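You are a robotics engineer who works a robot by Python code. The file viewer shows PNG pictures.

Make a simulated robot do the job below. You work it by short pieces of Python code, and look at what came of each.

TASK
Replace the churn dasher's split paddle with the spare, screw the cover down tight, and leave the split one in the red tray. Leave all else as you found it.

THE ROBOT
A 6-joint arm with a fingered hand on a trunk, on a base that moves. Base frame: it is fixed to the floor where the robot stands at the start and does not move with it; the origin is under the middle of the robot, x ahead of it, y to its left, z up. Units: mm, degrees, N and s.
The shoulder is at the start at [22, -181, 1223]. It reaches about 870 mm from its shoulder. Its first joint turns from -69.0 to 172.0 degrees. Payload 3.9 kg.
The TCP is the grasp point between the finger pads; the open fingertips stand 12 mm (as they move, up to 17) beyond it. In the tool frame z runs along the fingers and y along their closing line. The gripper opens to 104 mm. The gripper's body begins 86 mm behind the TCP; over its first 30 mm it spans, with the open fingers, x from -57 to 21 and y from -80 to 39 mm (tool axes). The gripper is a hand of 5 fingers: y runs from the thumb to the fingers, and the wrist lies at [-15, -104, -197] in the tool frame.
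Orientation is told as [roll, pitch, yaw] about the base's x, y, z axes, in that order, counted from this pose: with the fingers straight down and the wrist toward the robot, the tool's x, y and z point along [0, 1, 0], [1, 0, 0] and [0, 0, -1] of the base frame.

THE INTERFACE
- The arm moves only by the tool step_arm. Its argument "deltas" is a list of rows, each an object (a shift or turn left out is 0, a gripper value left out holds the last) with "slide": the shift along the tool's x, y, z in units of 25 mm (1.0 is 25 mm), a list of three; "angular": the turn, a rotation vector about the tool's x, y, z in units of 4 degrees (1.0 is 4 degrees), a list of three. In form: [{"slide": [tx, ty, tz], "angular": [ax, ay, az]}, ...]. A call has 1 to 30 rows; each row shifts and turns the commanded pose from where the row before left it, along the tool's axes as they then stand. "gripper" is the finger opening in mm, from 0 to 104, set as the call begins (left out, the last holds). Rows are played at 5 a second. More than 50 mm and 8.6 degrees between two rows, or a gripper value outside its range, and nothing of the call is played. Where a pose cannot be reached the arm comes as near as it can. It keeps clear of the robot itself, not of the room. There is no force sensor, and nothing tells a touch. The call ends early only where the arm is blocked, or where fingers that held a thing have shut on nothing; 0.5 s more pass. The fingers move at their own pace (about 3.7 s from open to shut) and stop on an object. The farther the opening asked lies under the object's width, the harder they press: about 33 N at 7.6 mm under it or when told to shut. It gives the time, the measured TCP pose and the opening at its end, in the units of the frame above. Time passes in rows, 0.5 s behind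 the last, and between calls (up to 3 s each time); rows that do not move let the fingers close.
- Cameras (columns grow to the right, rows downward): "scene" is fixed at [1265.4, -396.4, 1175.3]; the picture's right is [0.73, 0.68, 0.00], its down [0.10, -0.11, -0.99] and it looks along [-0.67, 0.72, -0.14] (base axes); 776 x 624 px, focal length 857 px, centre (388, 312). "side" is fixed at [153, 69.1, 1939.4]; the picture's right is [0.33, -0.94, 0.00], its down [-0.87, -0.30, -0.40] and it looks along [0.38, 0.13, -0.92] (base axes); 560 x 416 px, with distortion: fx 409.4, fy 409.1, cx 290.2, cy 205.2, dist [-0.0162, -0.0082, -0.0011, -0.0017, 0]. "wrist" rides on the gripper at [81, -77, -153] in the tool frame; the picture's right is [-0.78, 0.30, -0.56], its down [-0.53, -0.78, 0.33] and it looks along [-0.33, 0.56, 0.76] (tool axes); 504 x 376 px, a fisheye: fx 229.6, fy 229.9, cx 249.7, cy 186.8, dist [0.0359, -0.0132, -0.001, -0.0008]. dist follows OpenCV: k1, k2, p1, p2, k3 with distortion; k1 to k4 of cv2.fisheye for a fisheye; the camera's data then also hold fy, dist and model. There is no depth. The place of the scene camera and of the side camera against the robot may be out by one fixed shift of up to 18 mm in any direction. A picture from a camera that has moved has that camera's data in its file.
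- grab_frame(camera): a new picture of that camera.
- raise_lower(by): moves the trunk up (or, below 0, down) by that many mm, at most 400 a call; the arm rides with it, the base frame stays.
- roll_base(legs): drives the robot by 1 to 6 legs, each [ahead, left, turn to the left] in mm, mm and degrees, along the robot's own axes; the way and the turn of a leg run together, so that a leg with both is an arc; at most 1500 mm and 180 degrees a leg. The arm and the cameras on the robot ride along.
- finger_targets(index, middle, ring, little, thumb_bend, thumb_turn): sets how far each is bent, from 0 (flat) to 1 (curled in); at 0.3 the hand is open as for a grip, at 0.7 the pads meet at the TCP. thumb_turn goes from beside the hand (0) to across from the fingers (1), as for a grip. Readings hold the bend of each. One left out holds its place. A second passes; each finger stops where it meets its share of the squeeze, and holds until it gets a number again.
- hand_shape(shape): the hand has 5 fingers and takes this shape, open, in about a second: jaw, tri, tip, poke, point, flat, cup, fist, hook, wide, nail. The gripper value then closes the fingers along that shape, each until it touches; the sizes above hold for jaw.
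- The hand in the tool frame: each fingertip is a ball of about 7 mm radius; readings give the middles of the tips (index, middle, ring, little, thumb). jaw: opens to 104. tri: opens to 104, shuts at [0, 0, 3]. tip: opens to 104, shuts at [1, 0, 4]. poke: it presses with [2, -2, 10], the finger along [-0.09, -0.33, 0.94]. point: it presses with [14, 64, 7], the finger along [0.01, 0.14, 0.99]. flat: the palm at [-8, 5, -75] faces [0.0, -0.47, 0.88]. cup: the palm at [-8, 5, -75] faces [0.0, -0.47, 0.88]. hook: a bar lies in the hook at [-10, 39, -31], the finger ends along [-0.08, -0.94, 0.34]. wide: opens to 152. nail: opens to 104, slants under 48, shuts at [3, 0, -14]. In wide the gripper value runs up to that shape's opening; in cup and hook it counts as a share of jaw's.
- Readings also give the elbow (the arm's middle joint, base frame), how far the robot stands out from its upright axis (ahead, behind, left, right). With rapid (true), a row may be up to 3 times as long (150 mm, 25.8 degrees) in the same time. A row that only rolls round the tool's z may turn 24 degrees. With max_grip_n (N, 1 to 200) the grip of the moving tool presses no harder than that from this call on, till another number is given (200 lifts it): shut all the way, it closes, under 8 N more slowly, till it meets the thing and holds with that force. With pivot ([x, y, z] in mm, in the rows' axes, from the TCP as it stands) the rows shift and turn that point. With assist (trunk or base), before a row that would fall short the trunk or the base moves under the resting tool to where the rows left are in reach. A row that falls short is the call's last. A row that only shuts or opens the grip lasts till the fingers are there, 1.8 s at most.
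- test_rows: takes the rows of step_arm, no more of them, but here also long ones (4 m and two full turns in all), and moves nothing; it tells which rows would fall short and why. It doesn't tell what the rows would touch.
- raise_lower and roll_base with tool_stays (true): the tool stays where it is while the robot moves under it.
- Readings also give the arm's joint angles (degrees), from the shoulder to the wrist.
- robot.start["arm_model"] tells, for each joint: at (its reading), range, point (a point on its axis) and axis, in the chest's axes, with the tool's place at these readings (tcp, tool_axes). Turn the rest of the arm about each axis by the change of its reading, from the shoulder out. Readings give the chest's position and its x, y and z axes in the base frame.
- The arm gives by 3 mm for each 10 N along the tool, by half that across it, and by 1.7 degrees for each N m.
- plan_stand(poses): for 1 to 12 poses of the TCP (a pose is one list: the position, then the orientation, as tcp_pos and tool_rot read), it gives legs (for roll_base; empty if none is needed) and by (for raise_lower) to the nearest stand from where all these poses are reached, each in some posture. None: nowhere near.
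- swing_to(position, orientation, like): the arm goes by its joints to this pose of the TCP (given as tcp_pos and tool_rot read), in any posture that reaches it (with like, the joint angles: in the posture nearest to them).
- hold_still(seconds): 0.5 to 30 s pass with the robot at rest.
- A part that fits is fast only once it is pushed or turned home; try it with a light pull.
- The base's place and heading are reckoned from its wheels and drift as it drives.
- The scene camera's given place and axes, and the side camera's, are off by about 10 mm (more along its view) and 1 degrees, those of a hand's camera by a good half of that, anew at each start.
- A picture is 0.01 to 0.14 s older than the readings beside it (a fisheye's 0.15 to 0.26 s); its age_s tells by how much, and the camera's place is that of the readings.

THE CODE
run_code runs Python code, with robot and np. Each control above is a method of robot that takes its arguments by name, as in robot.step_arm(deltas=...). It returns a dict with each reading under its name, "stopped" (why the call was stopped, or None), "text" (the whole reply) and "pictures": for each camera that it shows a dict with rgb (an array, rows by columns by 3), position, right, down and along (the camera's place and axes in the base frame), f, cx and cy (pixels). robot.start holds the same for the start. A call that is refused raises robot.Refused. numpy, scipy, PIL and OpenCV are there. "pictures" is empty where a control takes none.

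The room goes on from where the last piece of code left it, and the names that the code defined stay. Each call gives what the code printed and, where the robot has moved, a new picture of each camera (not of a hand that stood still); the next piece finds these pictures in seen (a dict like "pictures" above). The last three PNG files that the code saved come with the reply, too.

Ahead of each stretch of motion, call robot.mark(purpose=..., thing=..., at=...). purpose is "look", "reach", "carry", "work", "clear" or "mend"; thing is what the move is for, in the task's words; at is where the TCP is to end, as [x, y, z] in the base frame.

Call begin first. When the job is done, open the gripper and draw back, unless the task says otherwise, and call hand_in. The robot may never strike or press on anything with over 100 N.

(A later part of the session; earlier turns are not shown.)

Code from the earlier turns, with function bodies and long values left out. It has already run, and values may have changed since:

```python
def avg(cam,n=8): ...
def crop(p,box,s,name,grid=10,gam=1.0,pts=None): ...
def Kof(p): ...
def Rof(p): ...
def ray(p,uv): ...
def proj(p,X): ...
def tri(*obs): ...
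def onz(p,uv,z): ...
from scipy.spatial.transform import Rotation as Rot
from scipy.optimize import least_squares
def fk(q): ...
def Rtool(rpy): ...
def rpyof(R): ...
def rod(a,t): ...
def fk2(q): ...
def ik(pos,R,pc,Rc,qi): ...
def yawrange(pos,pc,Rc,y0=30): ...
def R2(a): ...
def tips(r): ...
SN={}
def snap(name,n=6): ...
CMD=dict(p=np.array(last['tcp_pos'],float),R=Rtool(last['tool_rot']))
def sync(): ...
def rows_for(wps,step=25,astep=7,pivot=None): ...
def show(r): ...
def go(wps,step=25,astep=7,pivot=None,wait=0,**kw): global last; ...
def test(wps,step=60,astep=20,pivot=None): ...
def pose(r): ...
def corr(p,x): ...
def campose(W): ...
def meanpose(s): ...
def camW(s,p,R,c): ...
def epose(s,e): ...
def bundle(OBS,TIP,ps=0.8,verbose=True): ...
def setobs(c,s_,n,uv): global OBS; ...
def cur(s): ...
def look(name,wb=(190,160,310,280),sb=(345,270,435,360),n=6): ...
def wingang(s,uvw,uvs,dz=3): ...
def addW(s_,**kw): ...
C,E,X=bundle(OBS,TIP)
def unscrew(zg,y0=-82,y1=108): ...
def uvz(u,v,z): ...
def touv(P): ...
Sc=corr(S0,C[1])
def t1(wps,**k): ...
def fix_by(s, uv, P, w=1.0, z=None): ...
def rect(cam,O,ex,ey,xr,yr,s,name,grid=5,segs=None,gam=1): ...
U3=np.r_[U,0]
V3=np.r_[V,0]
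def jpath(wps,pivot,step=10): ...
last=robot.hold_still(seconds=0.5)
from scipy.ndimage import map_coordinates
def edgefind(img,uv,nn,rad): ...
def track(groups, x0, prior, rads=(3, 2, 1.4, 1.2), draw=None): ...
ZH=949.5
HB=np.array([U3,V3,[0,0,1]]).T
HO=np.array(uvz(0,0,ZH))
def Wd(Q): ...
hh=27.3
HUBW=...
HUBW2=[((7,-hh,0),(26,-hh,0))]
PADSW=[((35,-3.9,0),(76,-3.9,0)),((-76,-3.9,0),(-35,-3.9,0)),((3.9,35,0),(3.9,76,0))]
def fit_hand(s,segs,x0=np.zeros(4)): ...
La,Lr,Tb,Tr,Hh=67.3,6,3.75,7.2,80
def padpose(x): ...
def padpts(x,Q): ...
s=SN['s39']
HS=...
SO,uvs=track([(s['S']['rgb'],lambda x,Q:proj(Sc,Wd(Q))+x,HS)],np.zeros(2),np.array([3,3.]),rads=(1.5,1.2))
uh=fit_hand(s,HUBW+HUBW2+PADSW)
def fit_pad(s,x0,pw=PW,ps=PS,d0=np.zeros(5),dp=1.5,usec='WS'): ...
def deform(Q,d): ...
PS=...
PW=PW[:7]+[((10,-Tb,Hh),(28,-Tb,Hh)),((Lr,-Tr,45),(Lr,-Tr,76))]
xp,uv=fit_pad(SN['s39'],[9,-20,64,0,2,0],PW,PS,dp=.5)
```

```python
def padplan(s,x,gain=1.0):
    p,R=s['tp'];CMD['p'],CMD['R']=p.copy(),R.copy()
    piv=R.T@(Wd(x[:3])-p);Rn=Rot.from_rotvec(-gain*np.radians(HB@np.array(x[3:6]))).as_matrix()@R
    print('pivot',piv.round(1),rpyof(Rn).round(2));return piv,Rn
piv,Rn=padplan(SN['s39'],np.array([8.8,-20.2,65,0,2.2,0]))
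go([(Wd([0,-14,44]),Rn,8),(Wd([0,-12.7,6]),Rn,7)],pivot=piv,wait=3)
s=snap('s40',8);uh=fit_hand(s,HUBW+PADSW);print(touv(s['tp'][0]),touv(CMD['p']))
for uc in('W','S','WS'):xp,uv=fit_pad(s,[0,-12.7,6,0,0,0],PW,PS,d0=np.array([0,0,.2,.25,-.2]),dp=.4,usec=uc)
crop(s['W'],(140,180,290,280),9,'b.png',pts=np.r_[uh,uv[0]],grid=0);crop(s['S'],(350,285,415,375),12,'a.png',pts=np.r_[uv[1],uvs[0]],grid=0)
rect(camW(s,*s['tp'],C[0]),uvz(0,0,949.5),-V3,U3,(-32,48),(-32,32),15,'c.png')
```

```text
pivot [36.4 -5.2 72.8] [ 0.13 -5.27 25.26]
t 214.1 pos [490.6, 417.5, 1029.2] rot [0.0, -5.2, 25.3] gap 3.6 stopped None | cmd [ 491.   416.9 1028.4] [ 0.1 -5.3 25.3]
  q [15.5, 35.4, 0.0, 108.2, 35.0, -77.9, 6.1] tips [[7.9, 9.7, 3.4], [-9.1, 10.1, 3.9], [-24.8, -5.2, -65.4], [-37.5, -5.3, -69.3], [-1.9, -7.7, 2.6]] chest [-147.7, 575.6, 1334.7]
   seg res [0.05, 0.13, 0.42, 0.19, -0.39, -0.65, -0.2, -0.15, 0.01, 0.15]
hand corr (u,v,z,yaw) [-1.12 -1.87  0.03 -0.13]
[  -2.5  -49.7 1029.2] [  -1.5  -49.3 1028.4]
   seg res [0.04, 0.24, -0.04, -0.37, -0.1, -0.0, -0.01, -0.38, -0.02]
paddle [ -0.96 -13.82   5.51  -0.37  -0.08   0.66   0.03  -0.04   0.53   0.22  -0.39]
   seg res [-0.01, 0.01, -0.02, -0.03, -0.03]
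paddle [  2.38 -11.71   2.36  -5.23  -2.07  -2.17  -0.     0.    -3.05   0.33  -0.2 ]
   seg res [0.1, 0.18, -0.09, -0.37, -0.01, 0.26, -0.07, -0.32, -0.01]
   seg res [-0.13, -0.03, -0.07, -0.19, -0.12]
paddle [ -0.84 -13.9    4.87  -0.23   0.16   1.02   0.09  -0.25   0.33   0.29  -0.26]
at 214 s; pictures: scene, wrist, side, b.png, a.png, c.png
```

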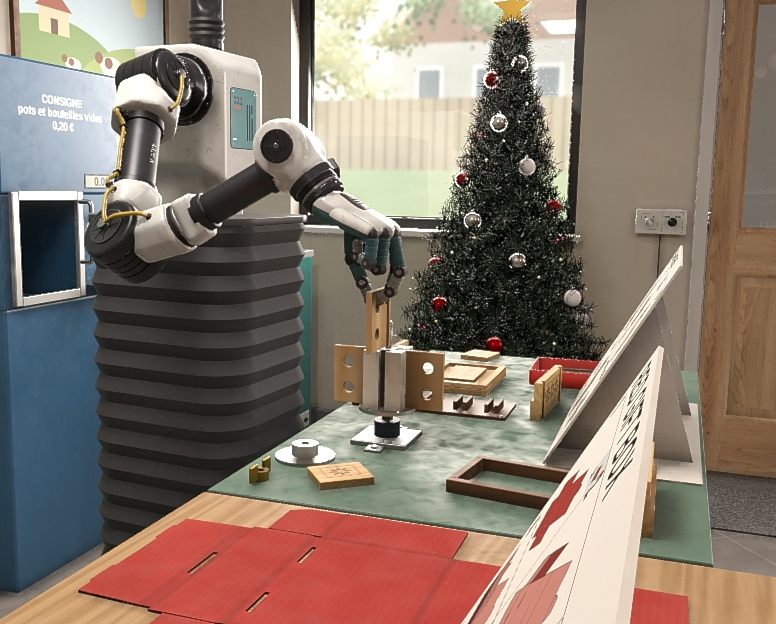

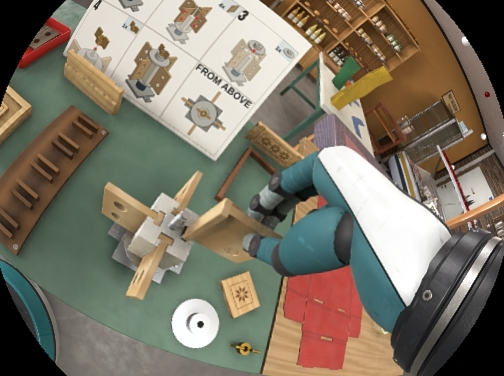

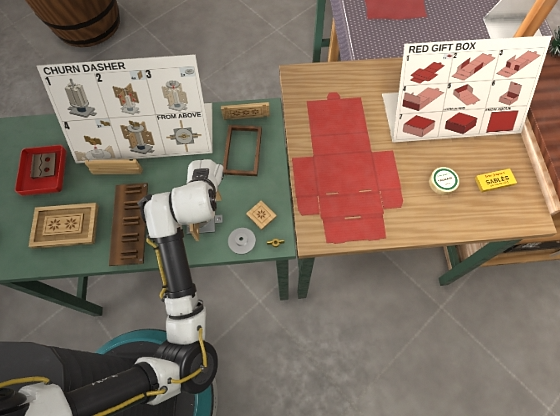

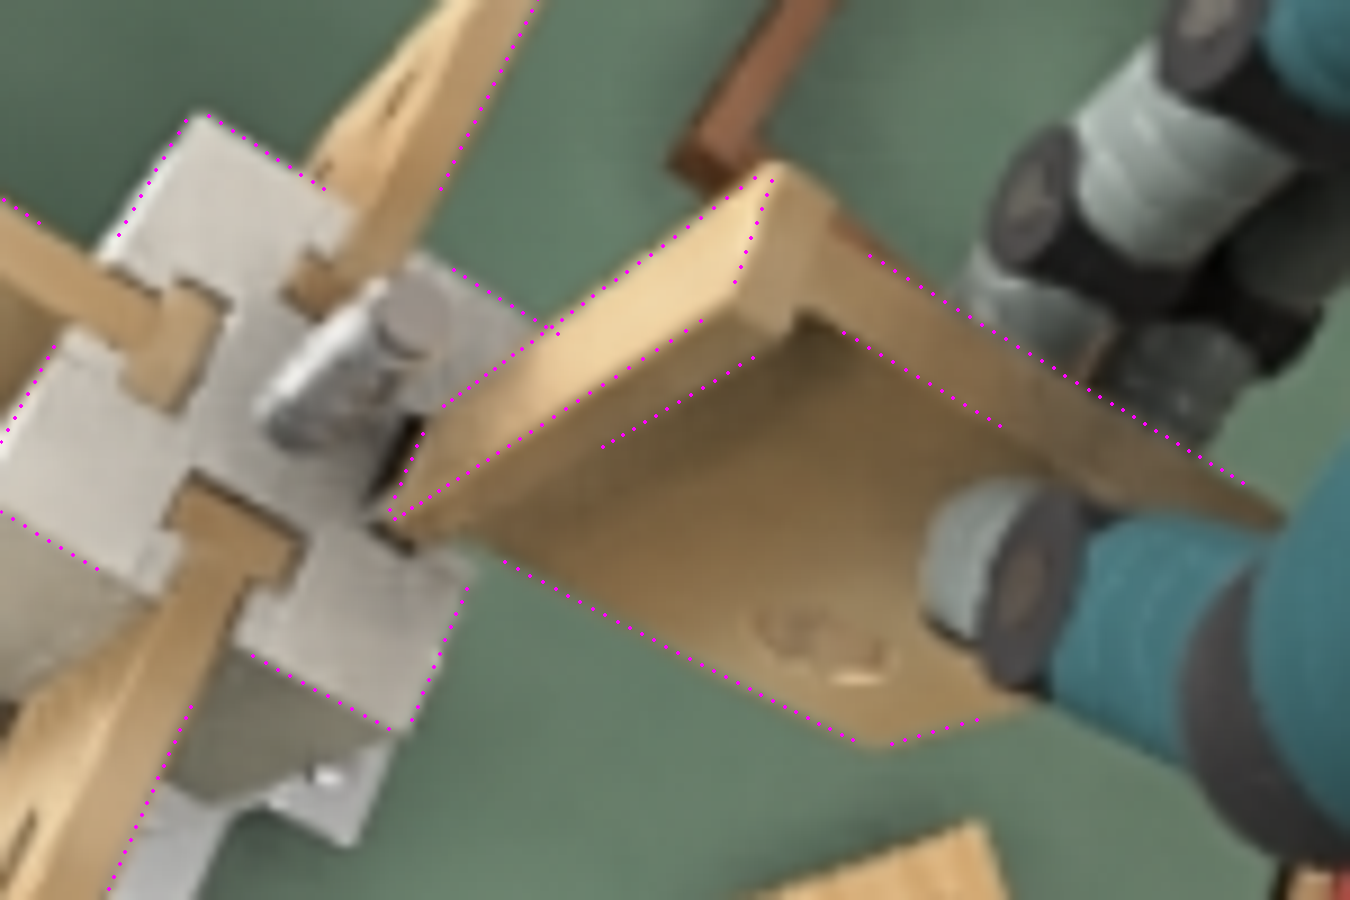

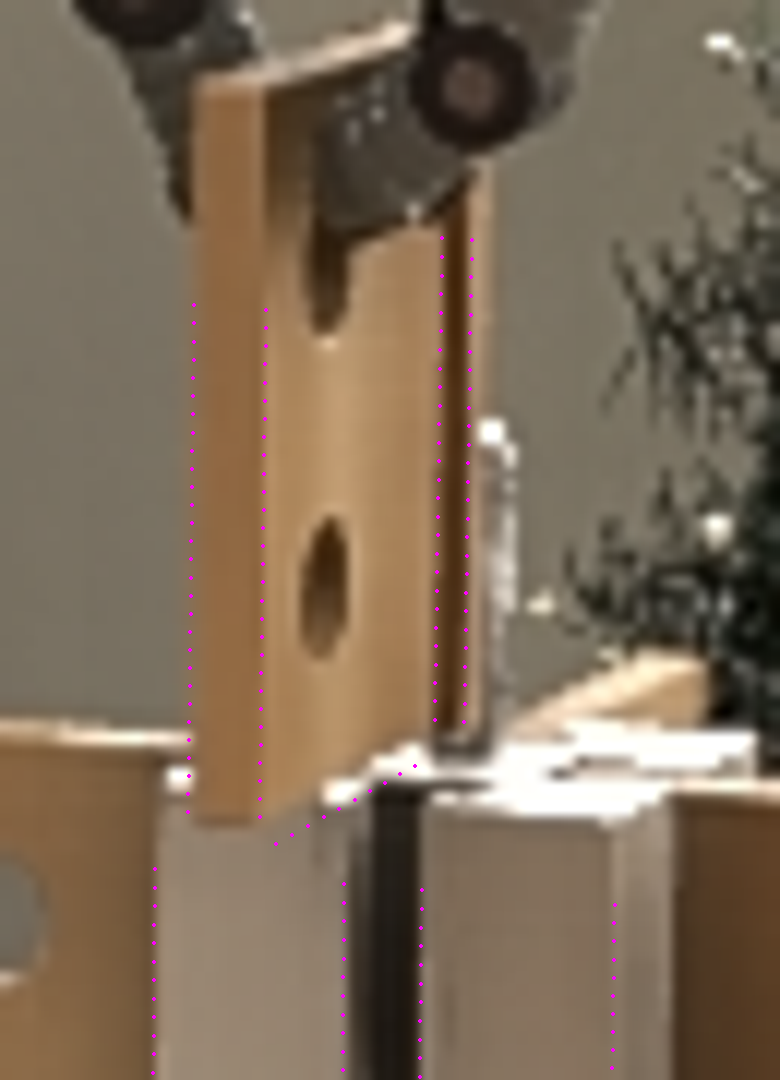

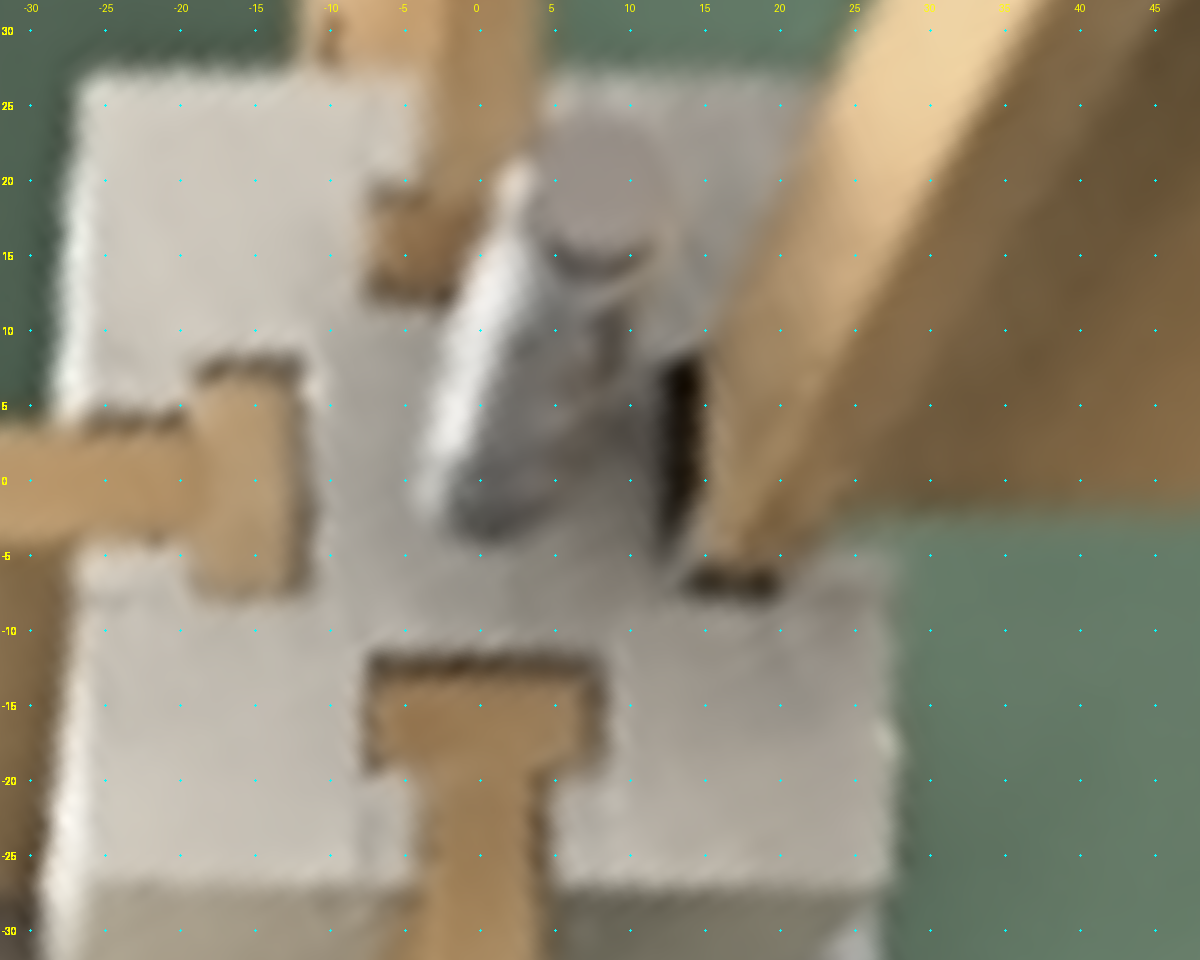

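```python
PS=[((La,-Tb,3),(La,-Tb,60)),((La,Tb,3),(La,Tb,60)),((Lr,Tr,60),(Lr,Tr,6)),((Lr,Tb,6),(Lr,Tb,60)),((La,-2.5,0),(La,2.5,0)),((La,-2,0),(La,2,0)),((La,-1.5,0),(La,1.5,0)),((La,-1,0),(La,1,0))]
DD=np.array([0,0,.2,.25,-.2])
xp,uv=fit_pad(s,[-1,-13.4,7.5,0,0,0],PW,PS,d0=DD,dp=.4)
piv,Rn=padplan(s,np.array([-1.5,-13.45,7.3,-.1,0.1,0.6]))
go([(Wd([0,-12.7,2]),Rn,2)],pivot=piv,wait=3)
HUBW3=[HUBW[i] for i in(0,1,2,3,6)]+[((-6,11.7,0),(6,11.7,0)),((-11.7,6,0),(-11.7,-6,0))]
def chk(name,z0):
    global s,xp
    s=snap(name,8);uh=fit_hand(s,HUBW3[:5]+PADSW,x0=[-.5,-1,0,0]);print(touv(s['tp'][0]),touv(CMD['p']))
    xp,uv=fit_pad(s,[0,-12.7,z0,0,0,0],PW,PS,d0=DD,dp=.4)
    crop(s['W'],(140,180,290,280),9,'b.png',pts=np.r_[uh,uv[0]],grid=0);crop(s['S'],(350,285,415,375),12,'a.png',pts=np.r_[uv[1],uvs[0]],grid=0)
    rect(camW(s,*s['tp'],C[0]),uvz(0,0,949.5),-V3,U3,(-32,48),(-32,32),15,'c.png')
chk('s41',2)
```

```text
seg res [0.01, 0.3, -0.07, -0.31, 0.05, 0.37, -0.09, -0.16, -0.04]
   seg res [-0.27, -0.03, -0.0, -0.16, 0.26, 0.26, 0.26, 0.26]
paddle [ -1.25 -13.54   6.96  -0.01   0.39   0.88  -0.65  -2.06   0.46   0.42  -0.39]
pivot [36.3 -5.6 72.2] [ 0.08 -5.33 24.6 ]
t 215.4 pos [490.7, 418.1, 1023.1] rot [0.0, -5.2, 24.8] gap 3.6 stopped None | cmd [ 490.9  417.  1023.9] [ 0.1 -5.3 24.6]
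  q [15.1, 34.7, 0.0, 107.8, 34.2, -77.3, 6.2] tips [[7.9, 9.7, 3.4], [-9.1, 10.1, 3.9], [-24.8, -5.2, -65.4], [-37.5, -5.3, -69.3], [-1.9, -7.7, 2.6]] chest [-147.7, 575.7, 1334.7]
   seg res [-0.02, -0.05, 0.26, 0.15, 0.03, -0.04, 0.08, 0.17]
hand corr (u,v,z,yaw) [-0.94 -1.85  1.39 -0.06]
[  -2.1  -49.2 1024.4] [  -1.5  -49.1 1023.9]
   seg res [0.17, 0.04, -0.35, -0.37, 0.08, 0.22, -0.18, -0.13, 0.0]
   seg res [-0.19, -0.03, -0.17, -0.17, 0.1, 0.11, 0.11, 0.11]
paddle [ -0.55 -13.12   1.53  -0.31  -0.2    0.49  -0.42  -0.5    0.26   0.39  -0.37]
at 215 s; pictures: scene, wrist, side, b.png, a.png, c.png
```

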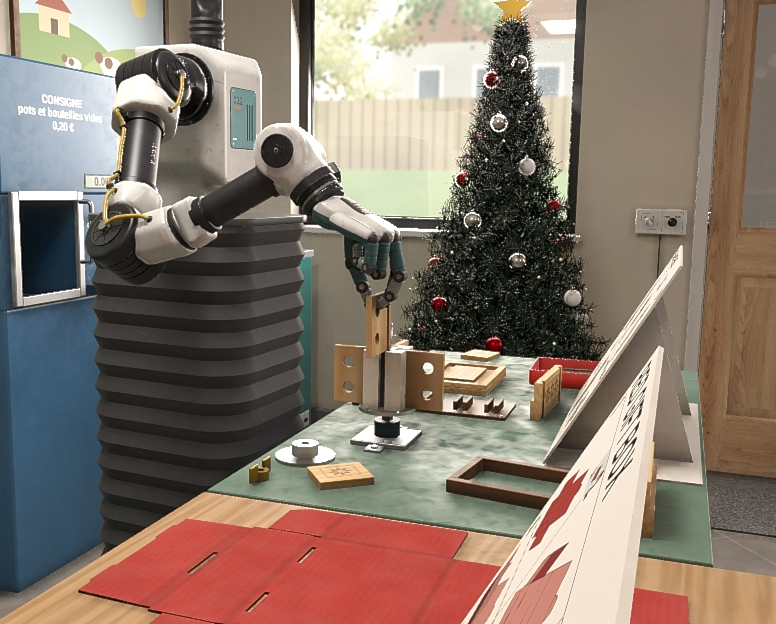

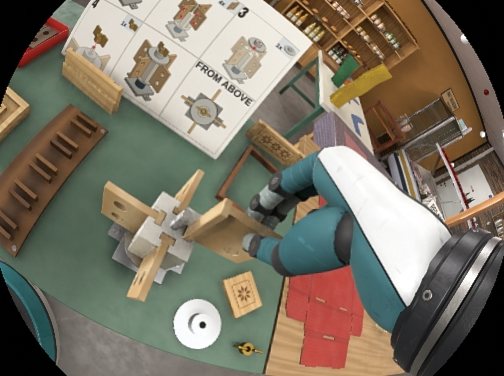

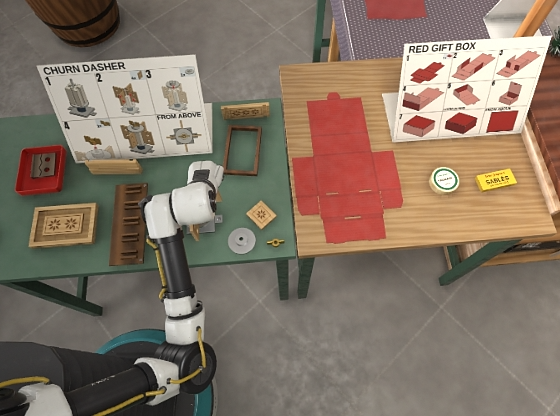

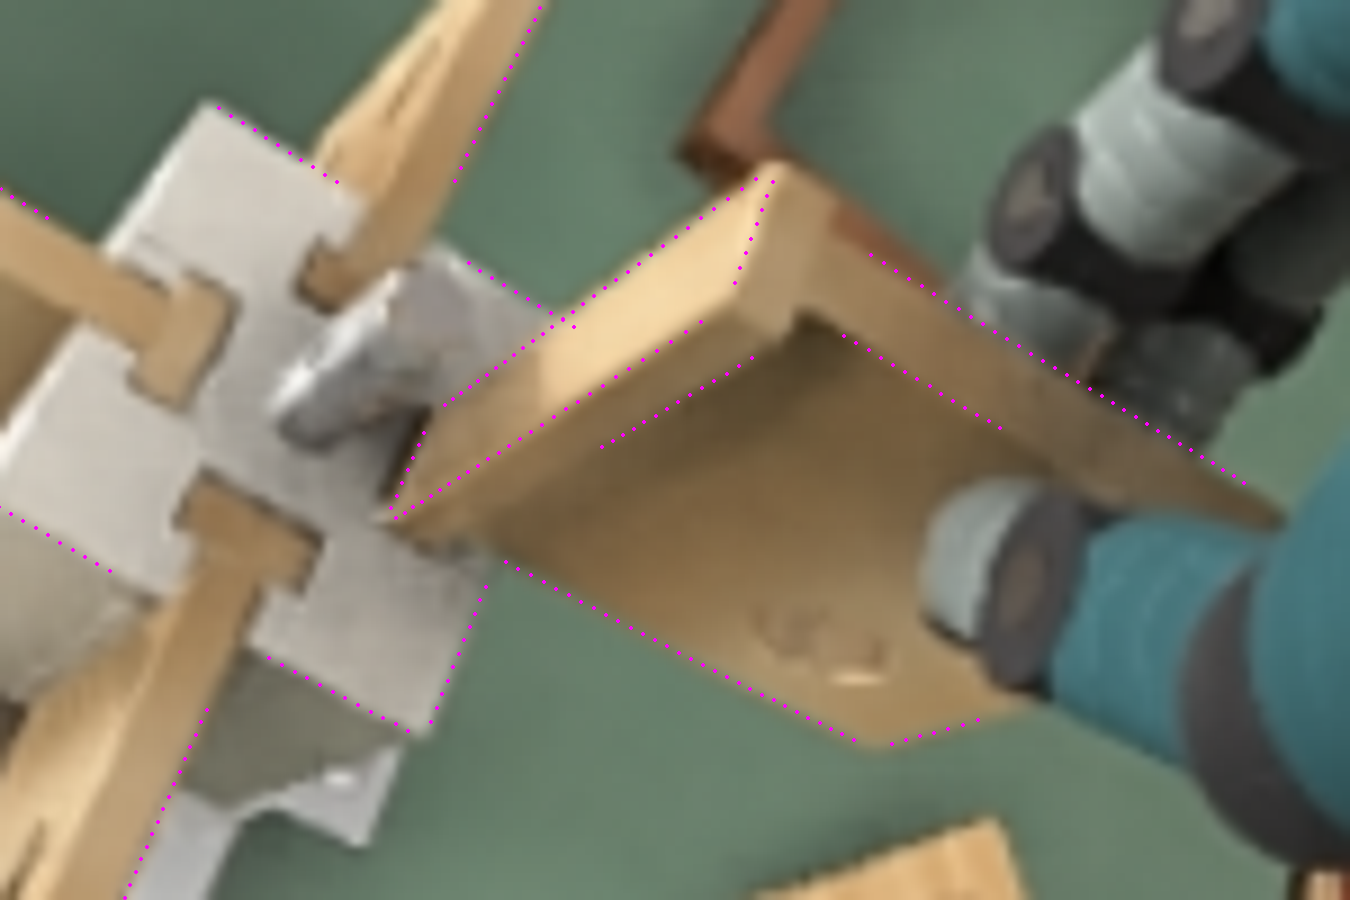

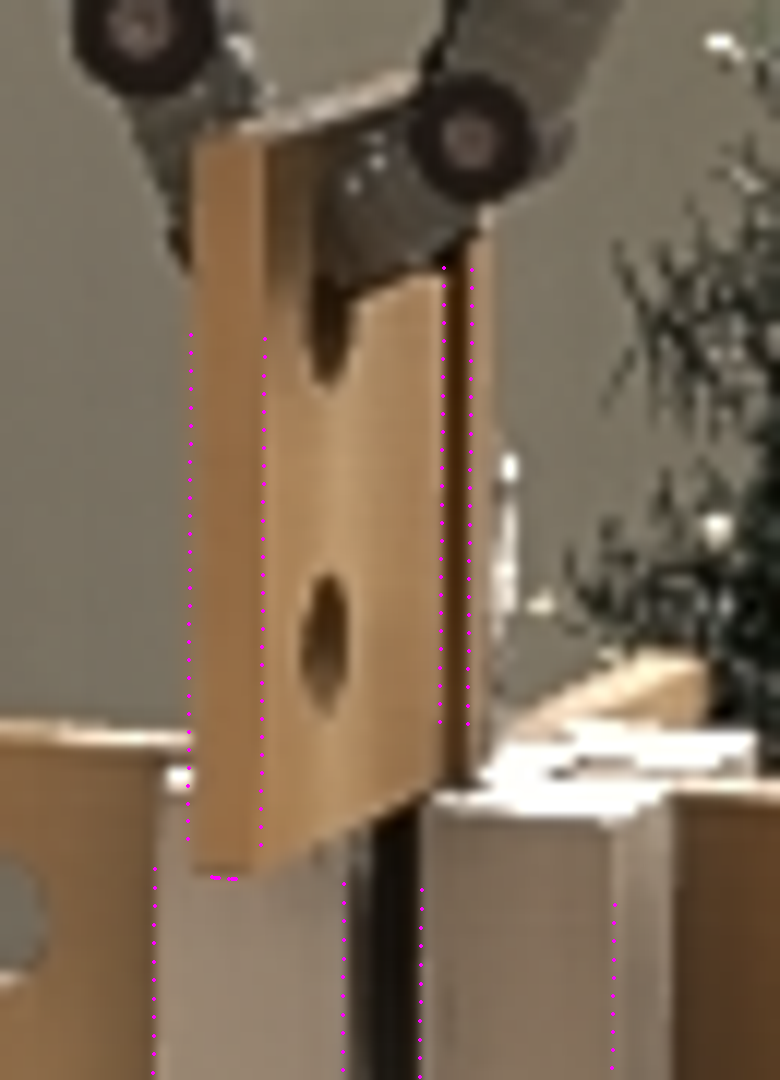

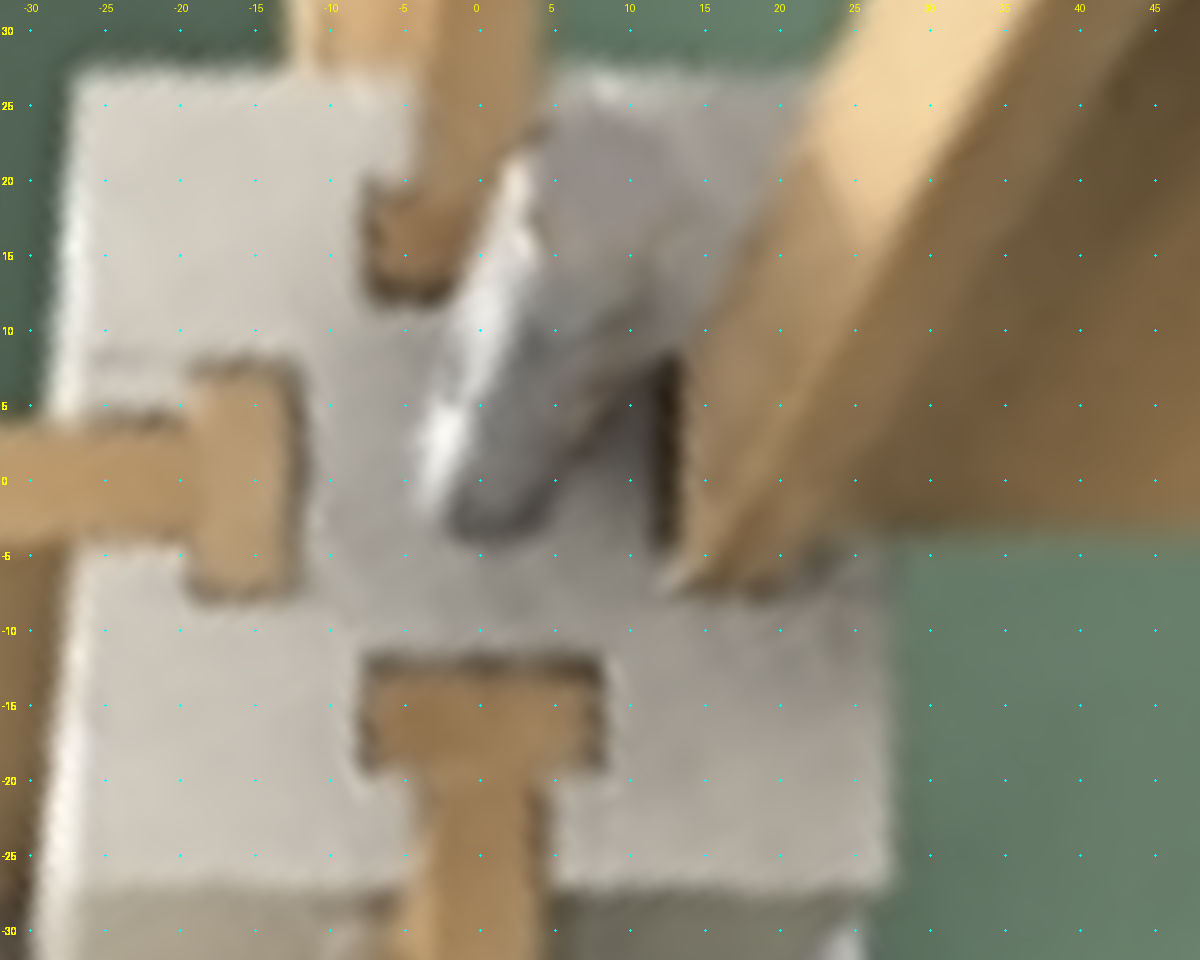

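```python
piv,Rn=padplan(s,np.array([-0.7,-13.15,1.7,0,0,0.2]))
robot.mark(purpose='work',thing='spare paddle (slide into the slot)',at=uvz(-1,-49,944))
go([(Wd([0,-12.7,1.2]),Rn,2),(Wd([0,-12.7,-4.5]),Rn,1.2)],pivot=piv,wait=2)
chk('s42',-4)
```

```text
pivot [36.1 -5.6 73. ] [ 0.01 -5.25 24.52]
t 217.1 pos [492.7, 420.2, 1016.9] rot [0.1, -5.2, 24.3] gap 3.6 stopped None | cmd [ 490.7  417.3 1018.2] [ 0.  -5.2 24.5]
  q [15.0, 33.9, 0.0, 107.1, 33.2, -76.8, 6.0] tips [[7.9, 9.7, 3.4], [-9.1, 10.1, 3.9], [-24.8, -5.2, -65.4], [-37.5, -5.3, -69.3], [-1.9, -7.7, 2.6]] chest [-147.7, 575.7, 1334.7]
   seg res [-0.05, -0.0, 0.22, 0.14, -0.05, -0.06, 0.16, 0.16]
hand corr (u,v,z,yaw) [-1.91 -1.86  1.68 -0.04]
[  -0.9  -49.1 1018.3] [  -1.6  -48.8 1018.2]
   seg res [0.1, -0.01, -0.21, -0.32, 0.1, 0.26, -0.07, -0.55, 0.02]
   seg res [-0.35, 0.13, -0.12, -0.1, 0.14, 0.13, 0.13, 0.13]
paddle [  0.46 -12.96  -4.81  -0.11   0.51   0.05  -0.63  -0.79   0.54   0.3   -0.39]
at 217 s; pictures: scene, wrist, side, b.png, a.png, c.png
```

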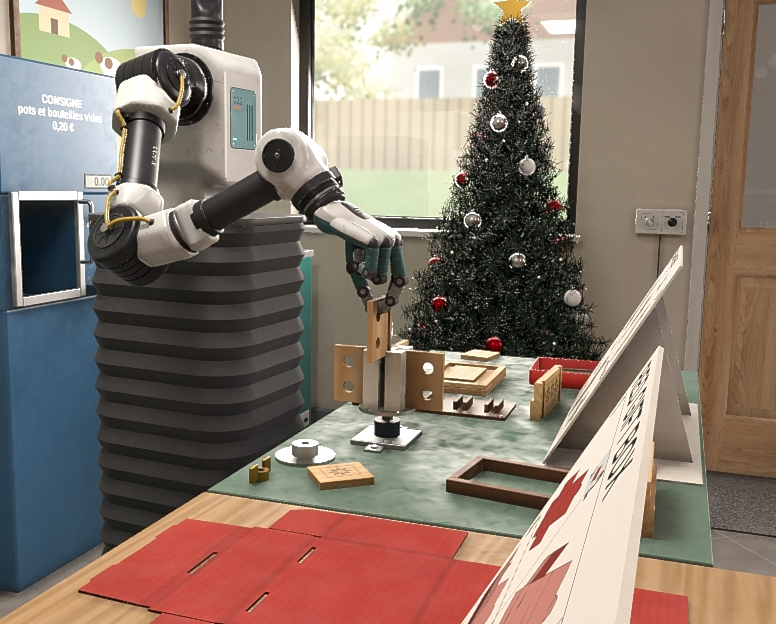

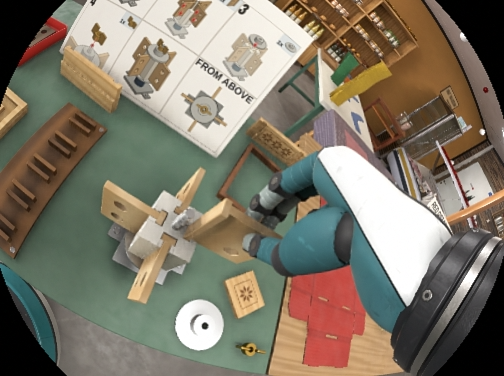

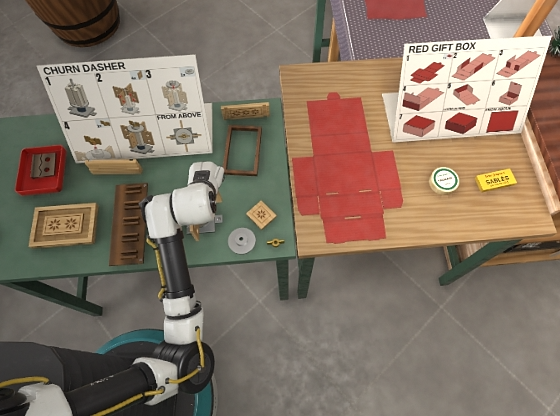

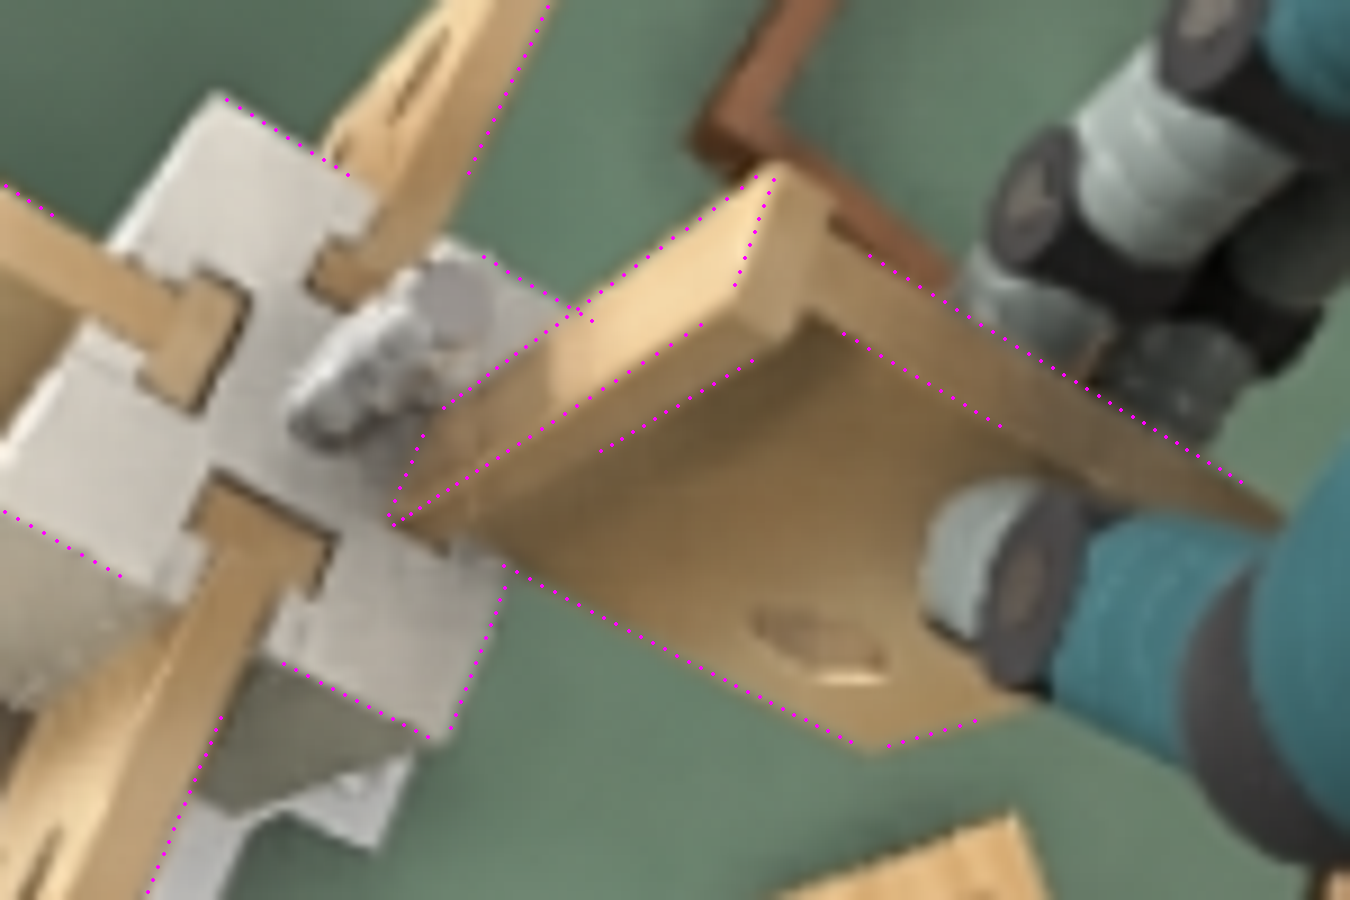

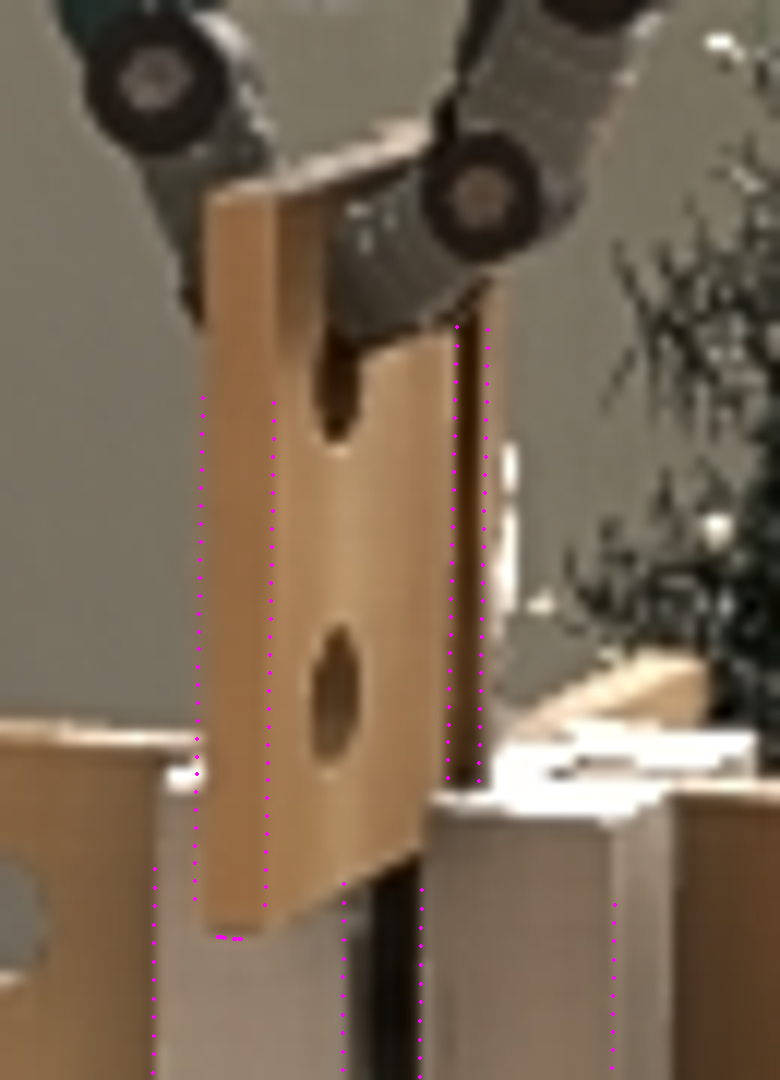

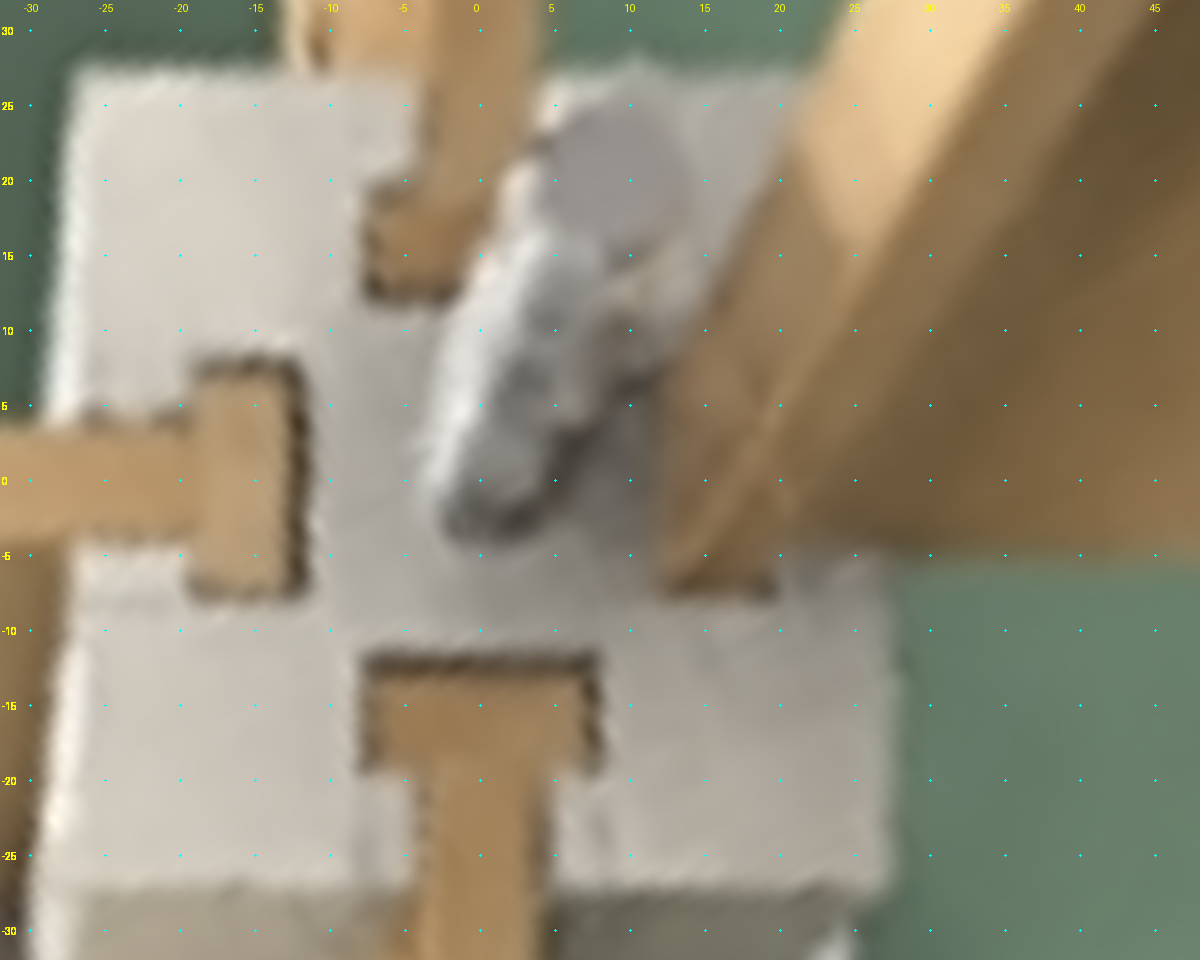

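```python
CMD['p']=CMD['p']+0.8*U3-0.2*V3
go([(Wd([0,-12.7,-40]),Rn,4)],pivot=piv)
if abs(last['tcp_pos'][2]+1-CMD['p'][2])<3.5: go([(Wd([0,-12.7,-72]),Rn,4),(Wd([0,-12.7,-78]),Rn,2)],pivot=piv,wait=2)
s=look('s43',wb=(150,140,310,290),sb=(335,330,435,430))
fit_hand(s,HUBW3[:5]+PADSW,x0=[-.5,-1,0,0]);print(touv(s['tp'][0]),touv(CMD['p']))
rect(camW(s,*s['tp'],C[0]),uvz(0,0,949.5),-V3,U3,(-32,48),(-32,32),15,'c.png')
```

```text
t 219.7 pos [490.4, 419.8, 981.5] rot [0.1, -5.2, 24.3] gap 3.6 stopped None | cmd [490.7 417.3 982.7] [ 0.  -5.2 24.5]
  q [12.5, 31.6, 0.0, 104.0, 31.2, -72.1, 3.8] tips [[7.9, 9.7, 3.4], [-9.1, 10.1, 3.9], [-24.8, -5.2, -65.4], [-37.5, -5.3, -69.3], [-1.9, -7.7, 2.6]] chest [-147.8, 575.7, 1334.7]
t 222.4 pos [490.0, 419.2, 943.2] rot [0.1, -5.0, 24.3] gap 3.6 stopped None | cmd [490.7 417.3 944.7] [ 0.  -5.2 24.5]
  q [10.8, 29.2, 0.0, 99.8, 29.6, -67.1, 1.0] tips [[7.9, 9.7, 3.4], [-9.1, 10.1, 3.9], [-24.8, -5.2, -65.4], [-37.5, -5.3, -69.3], [-1.9, -7.7, 2.6]] chest [-147.8, 575.8, 1334.7]
  campose [491.8 419.7 944.2] [ 0.03 -5.2  24.29]
   seg res [-0.13, -0.51, 0.32, 0.27, -0.52, -0.13, 0.16, 0.41]
hand corr (u,v,z,yaw) [-1.7  -2.34  1.05 -0.13]
[ -2.1 -49.2 944.8] [ -1.6 -48.8 944.7]
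at 222 s; pictures: scene, wrist, side, a.png, b.png, c.png
```

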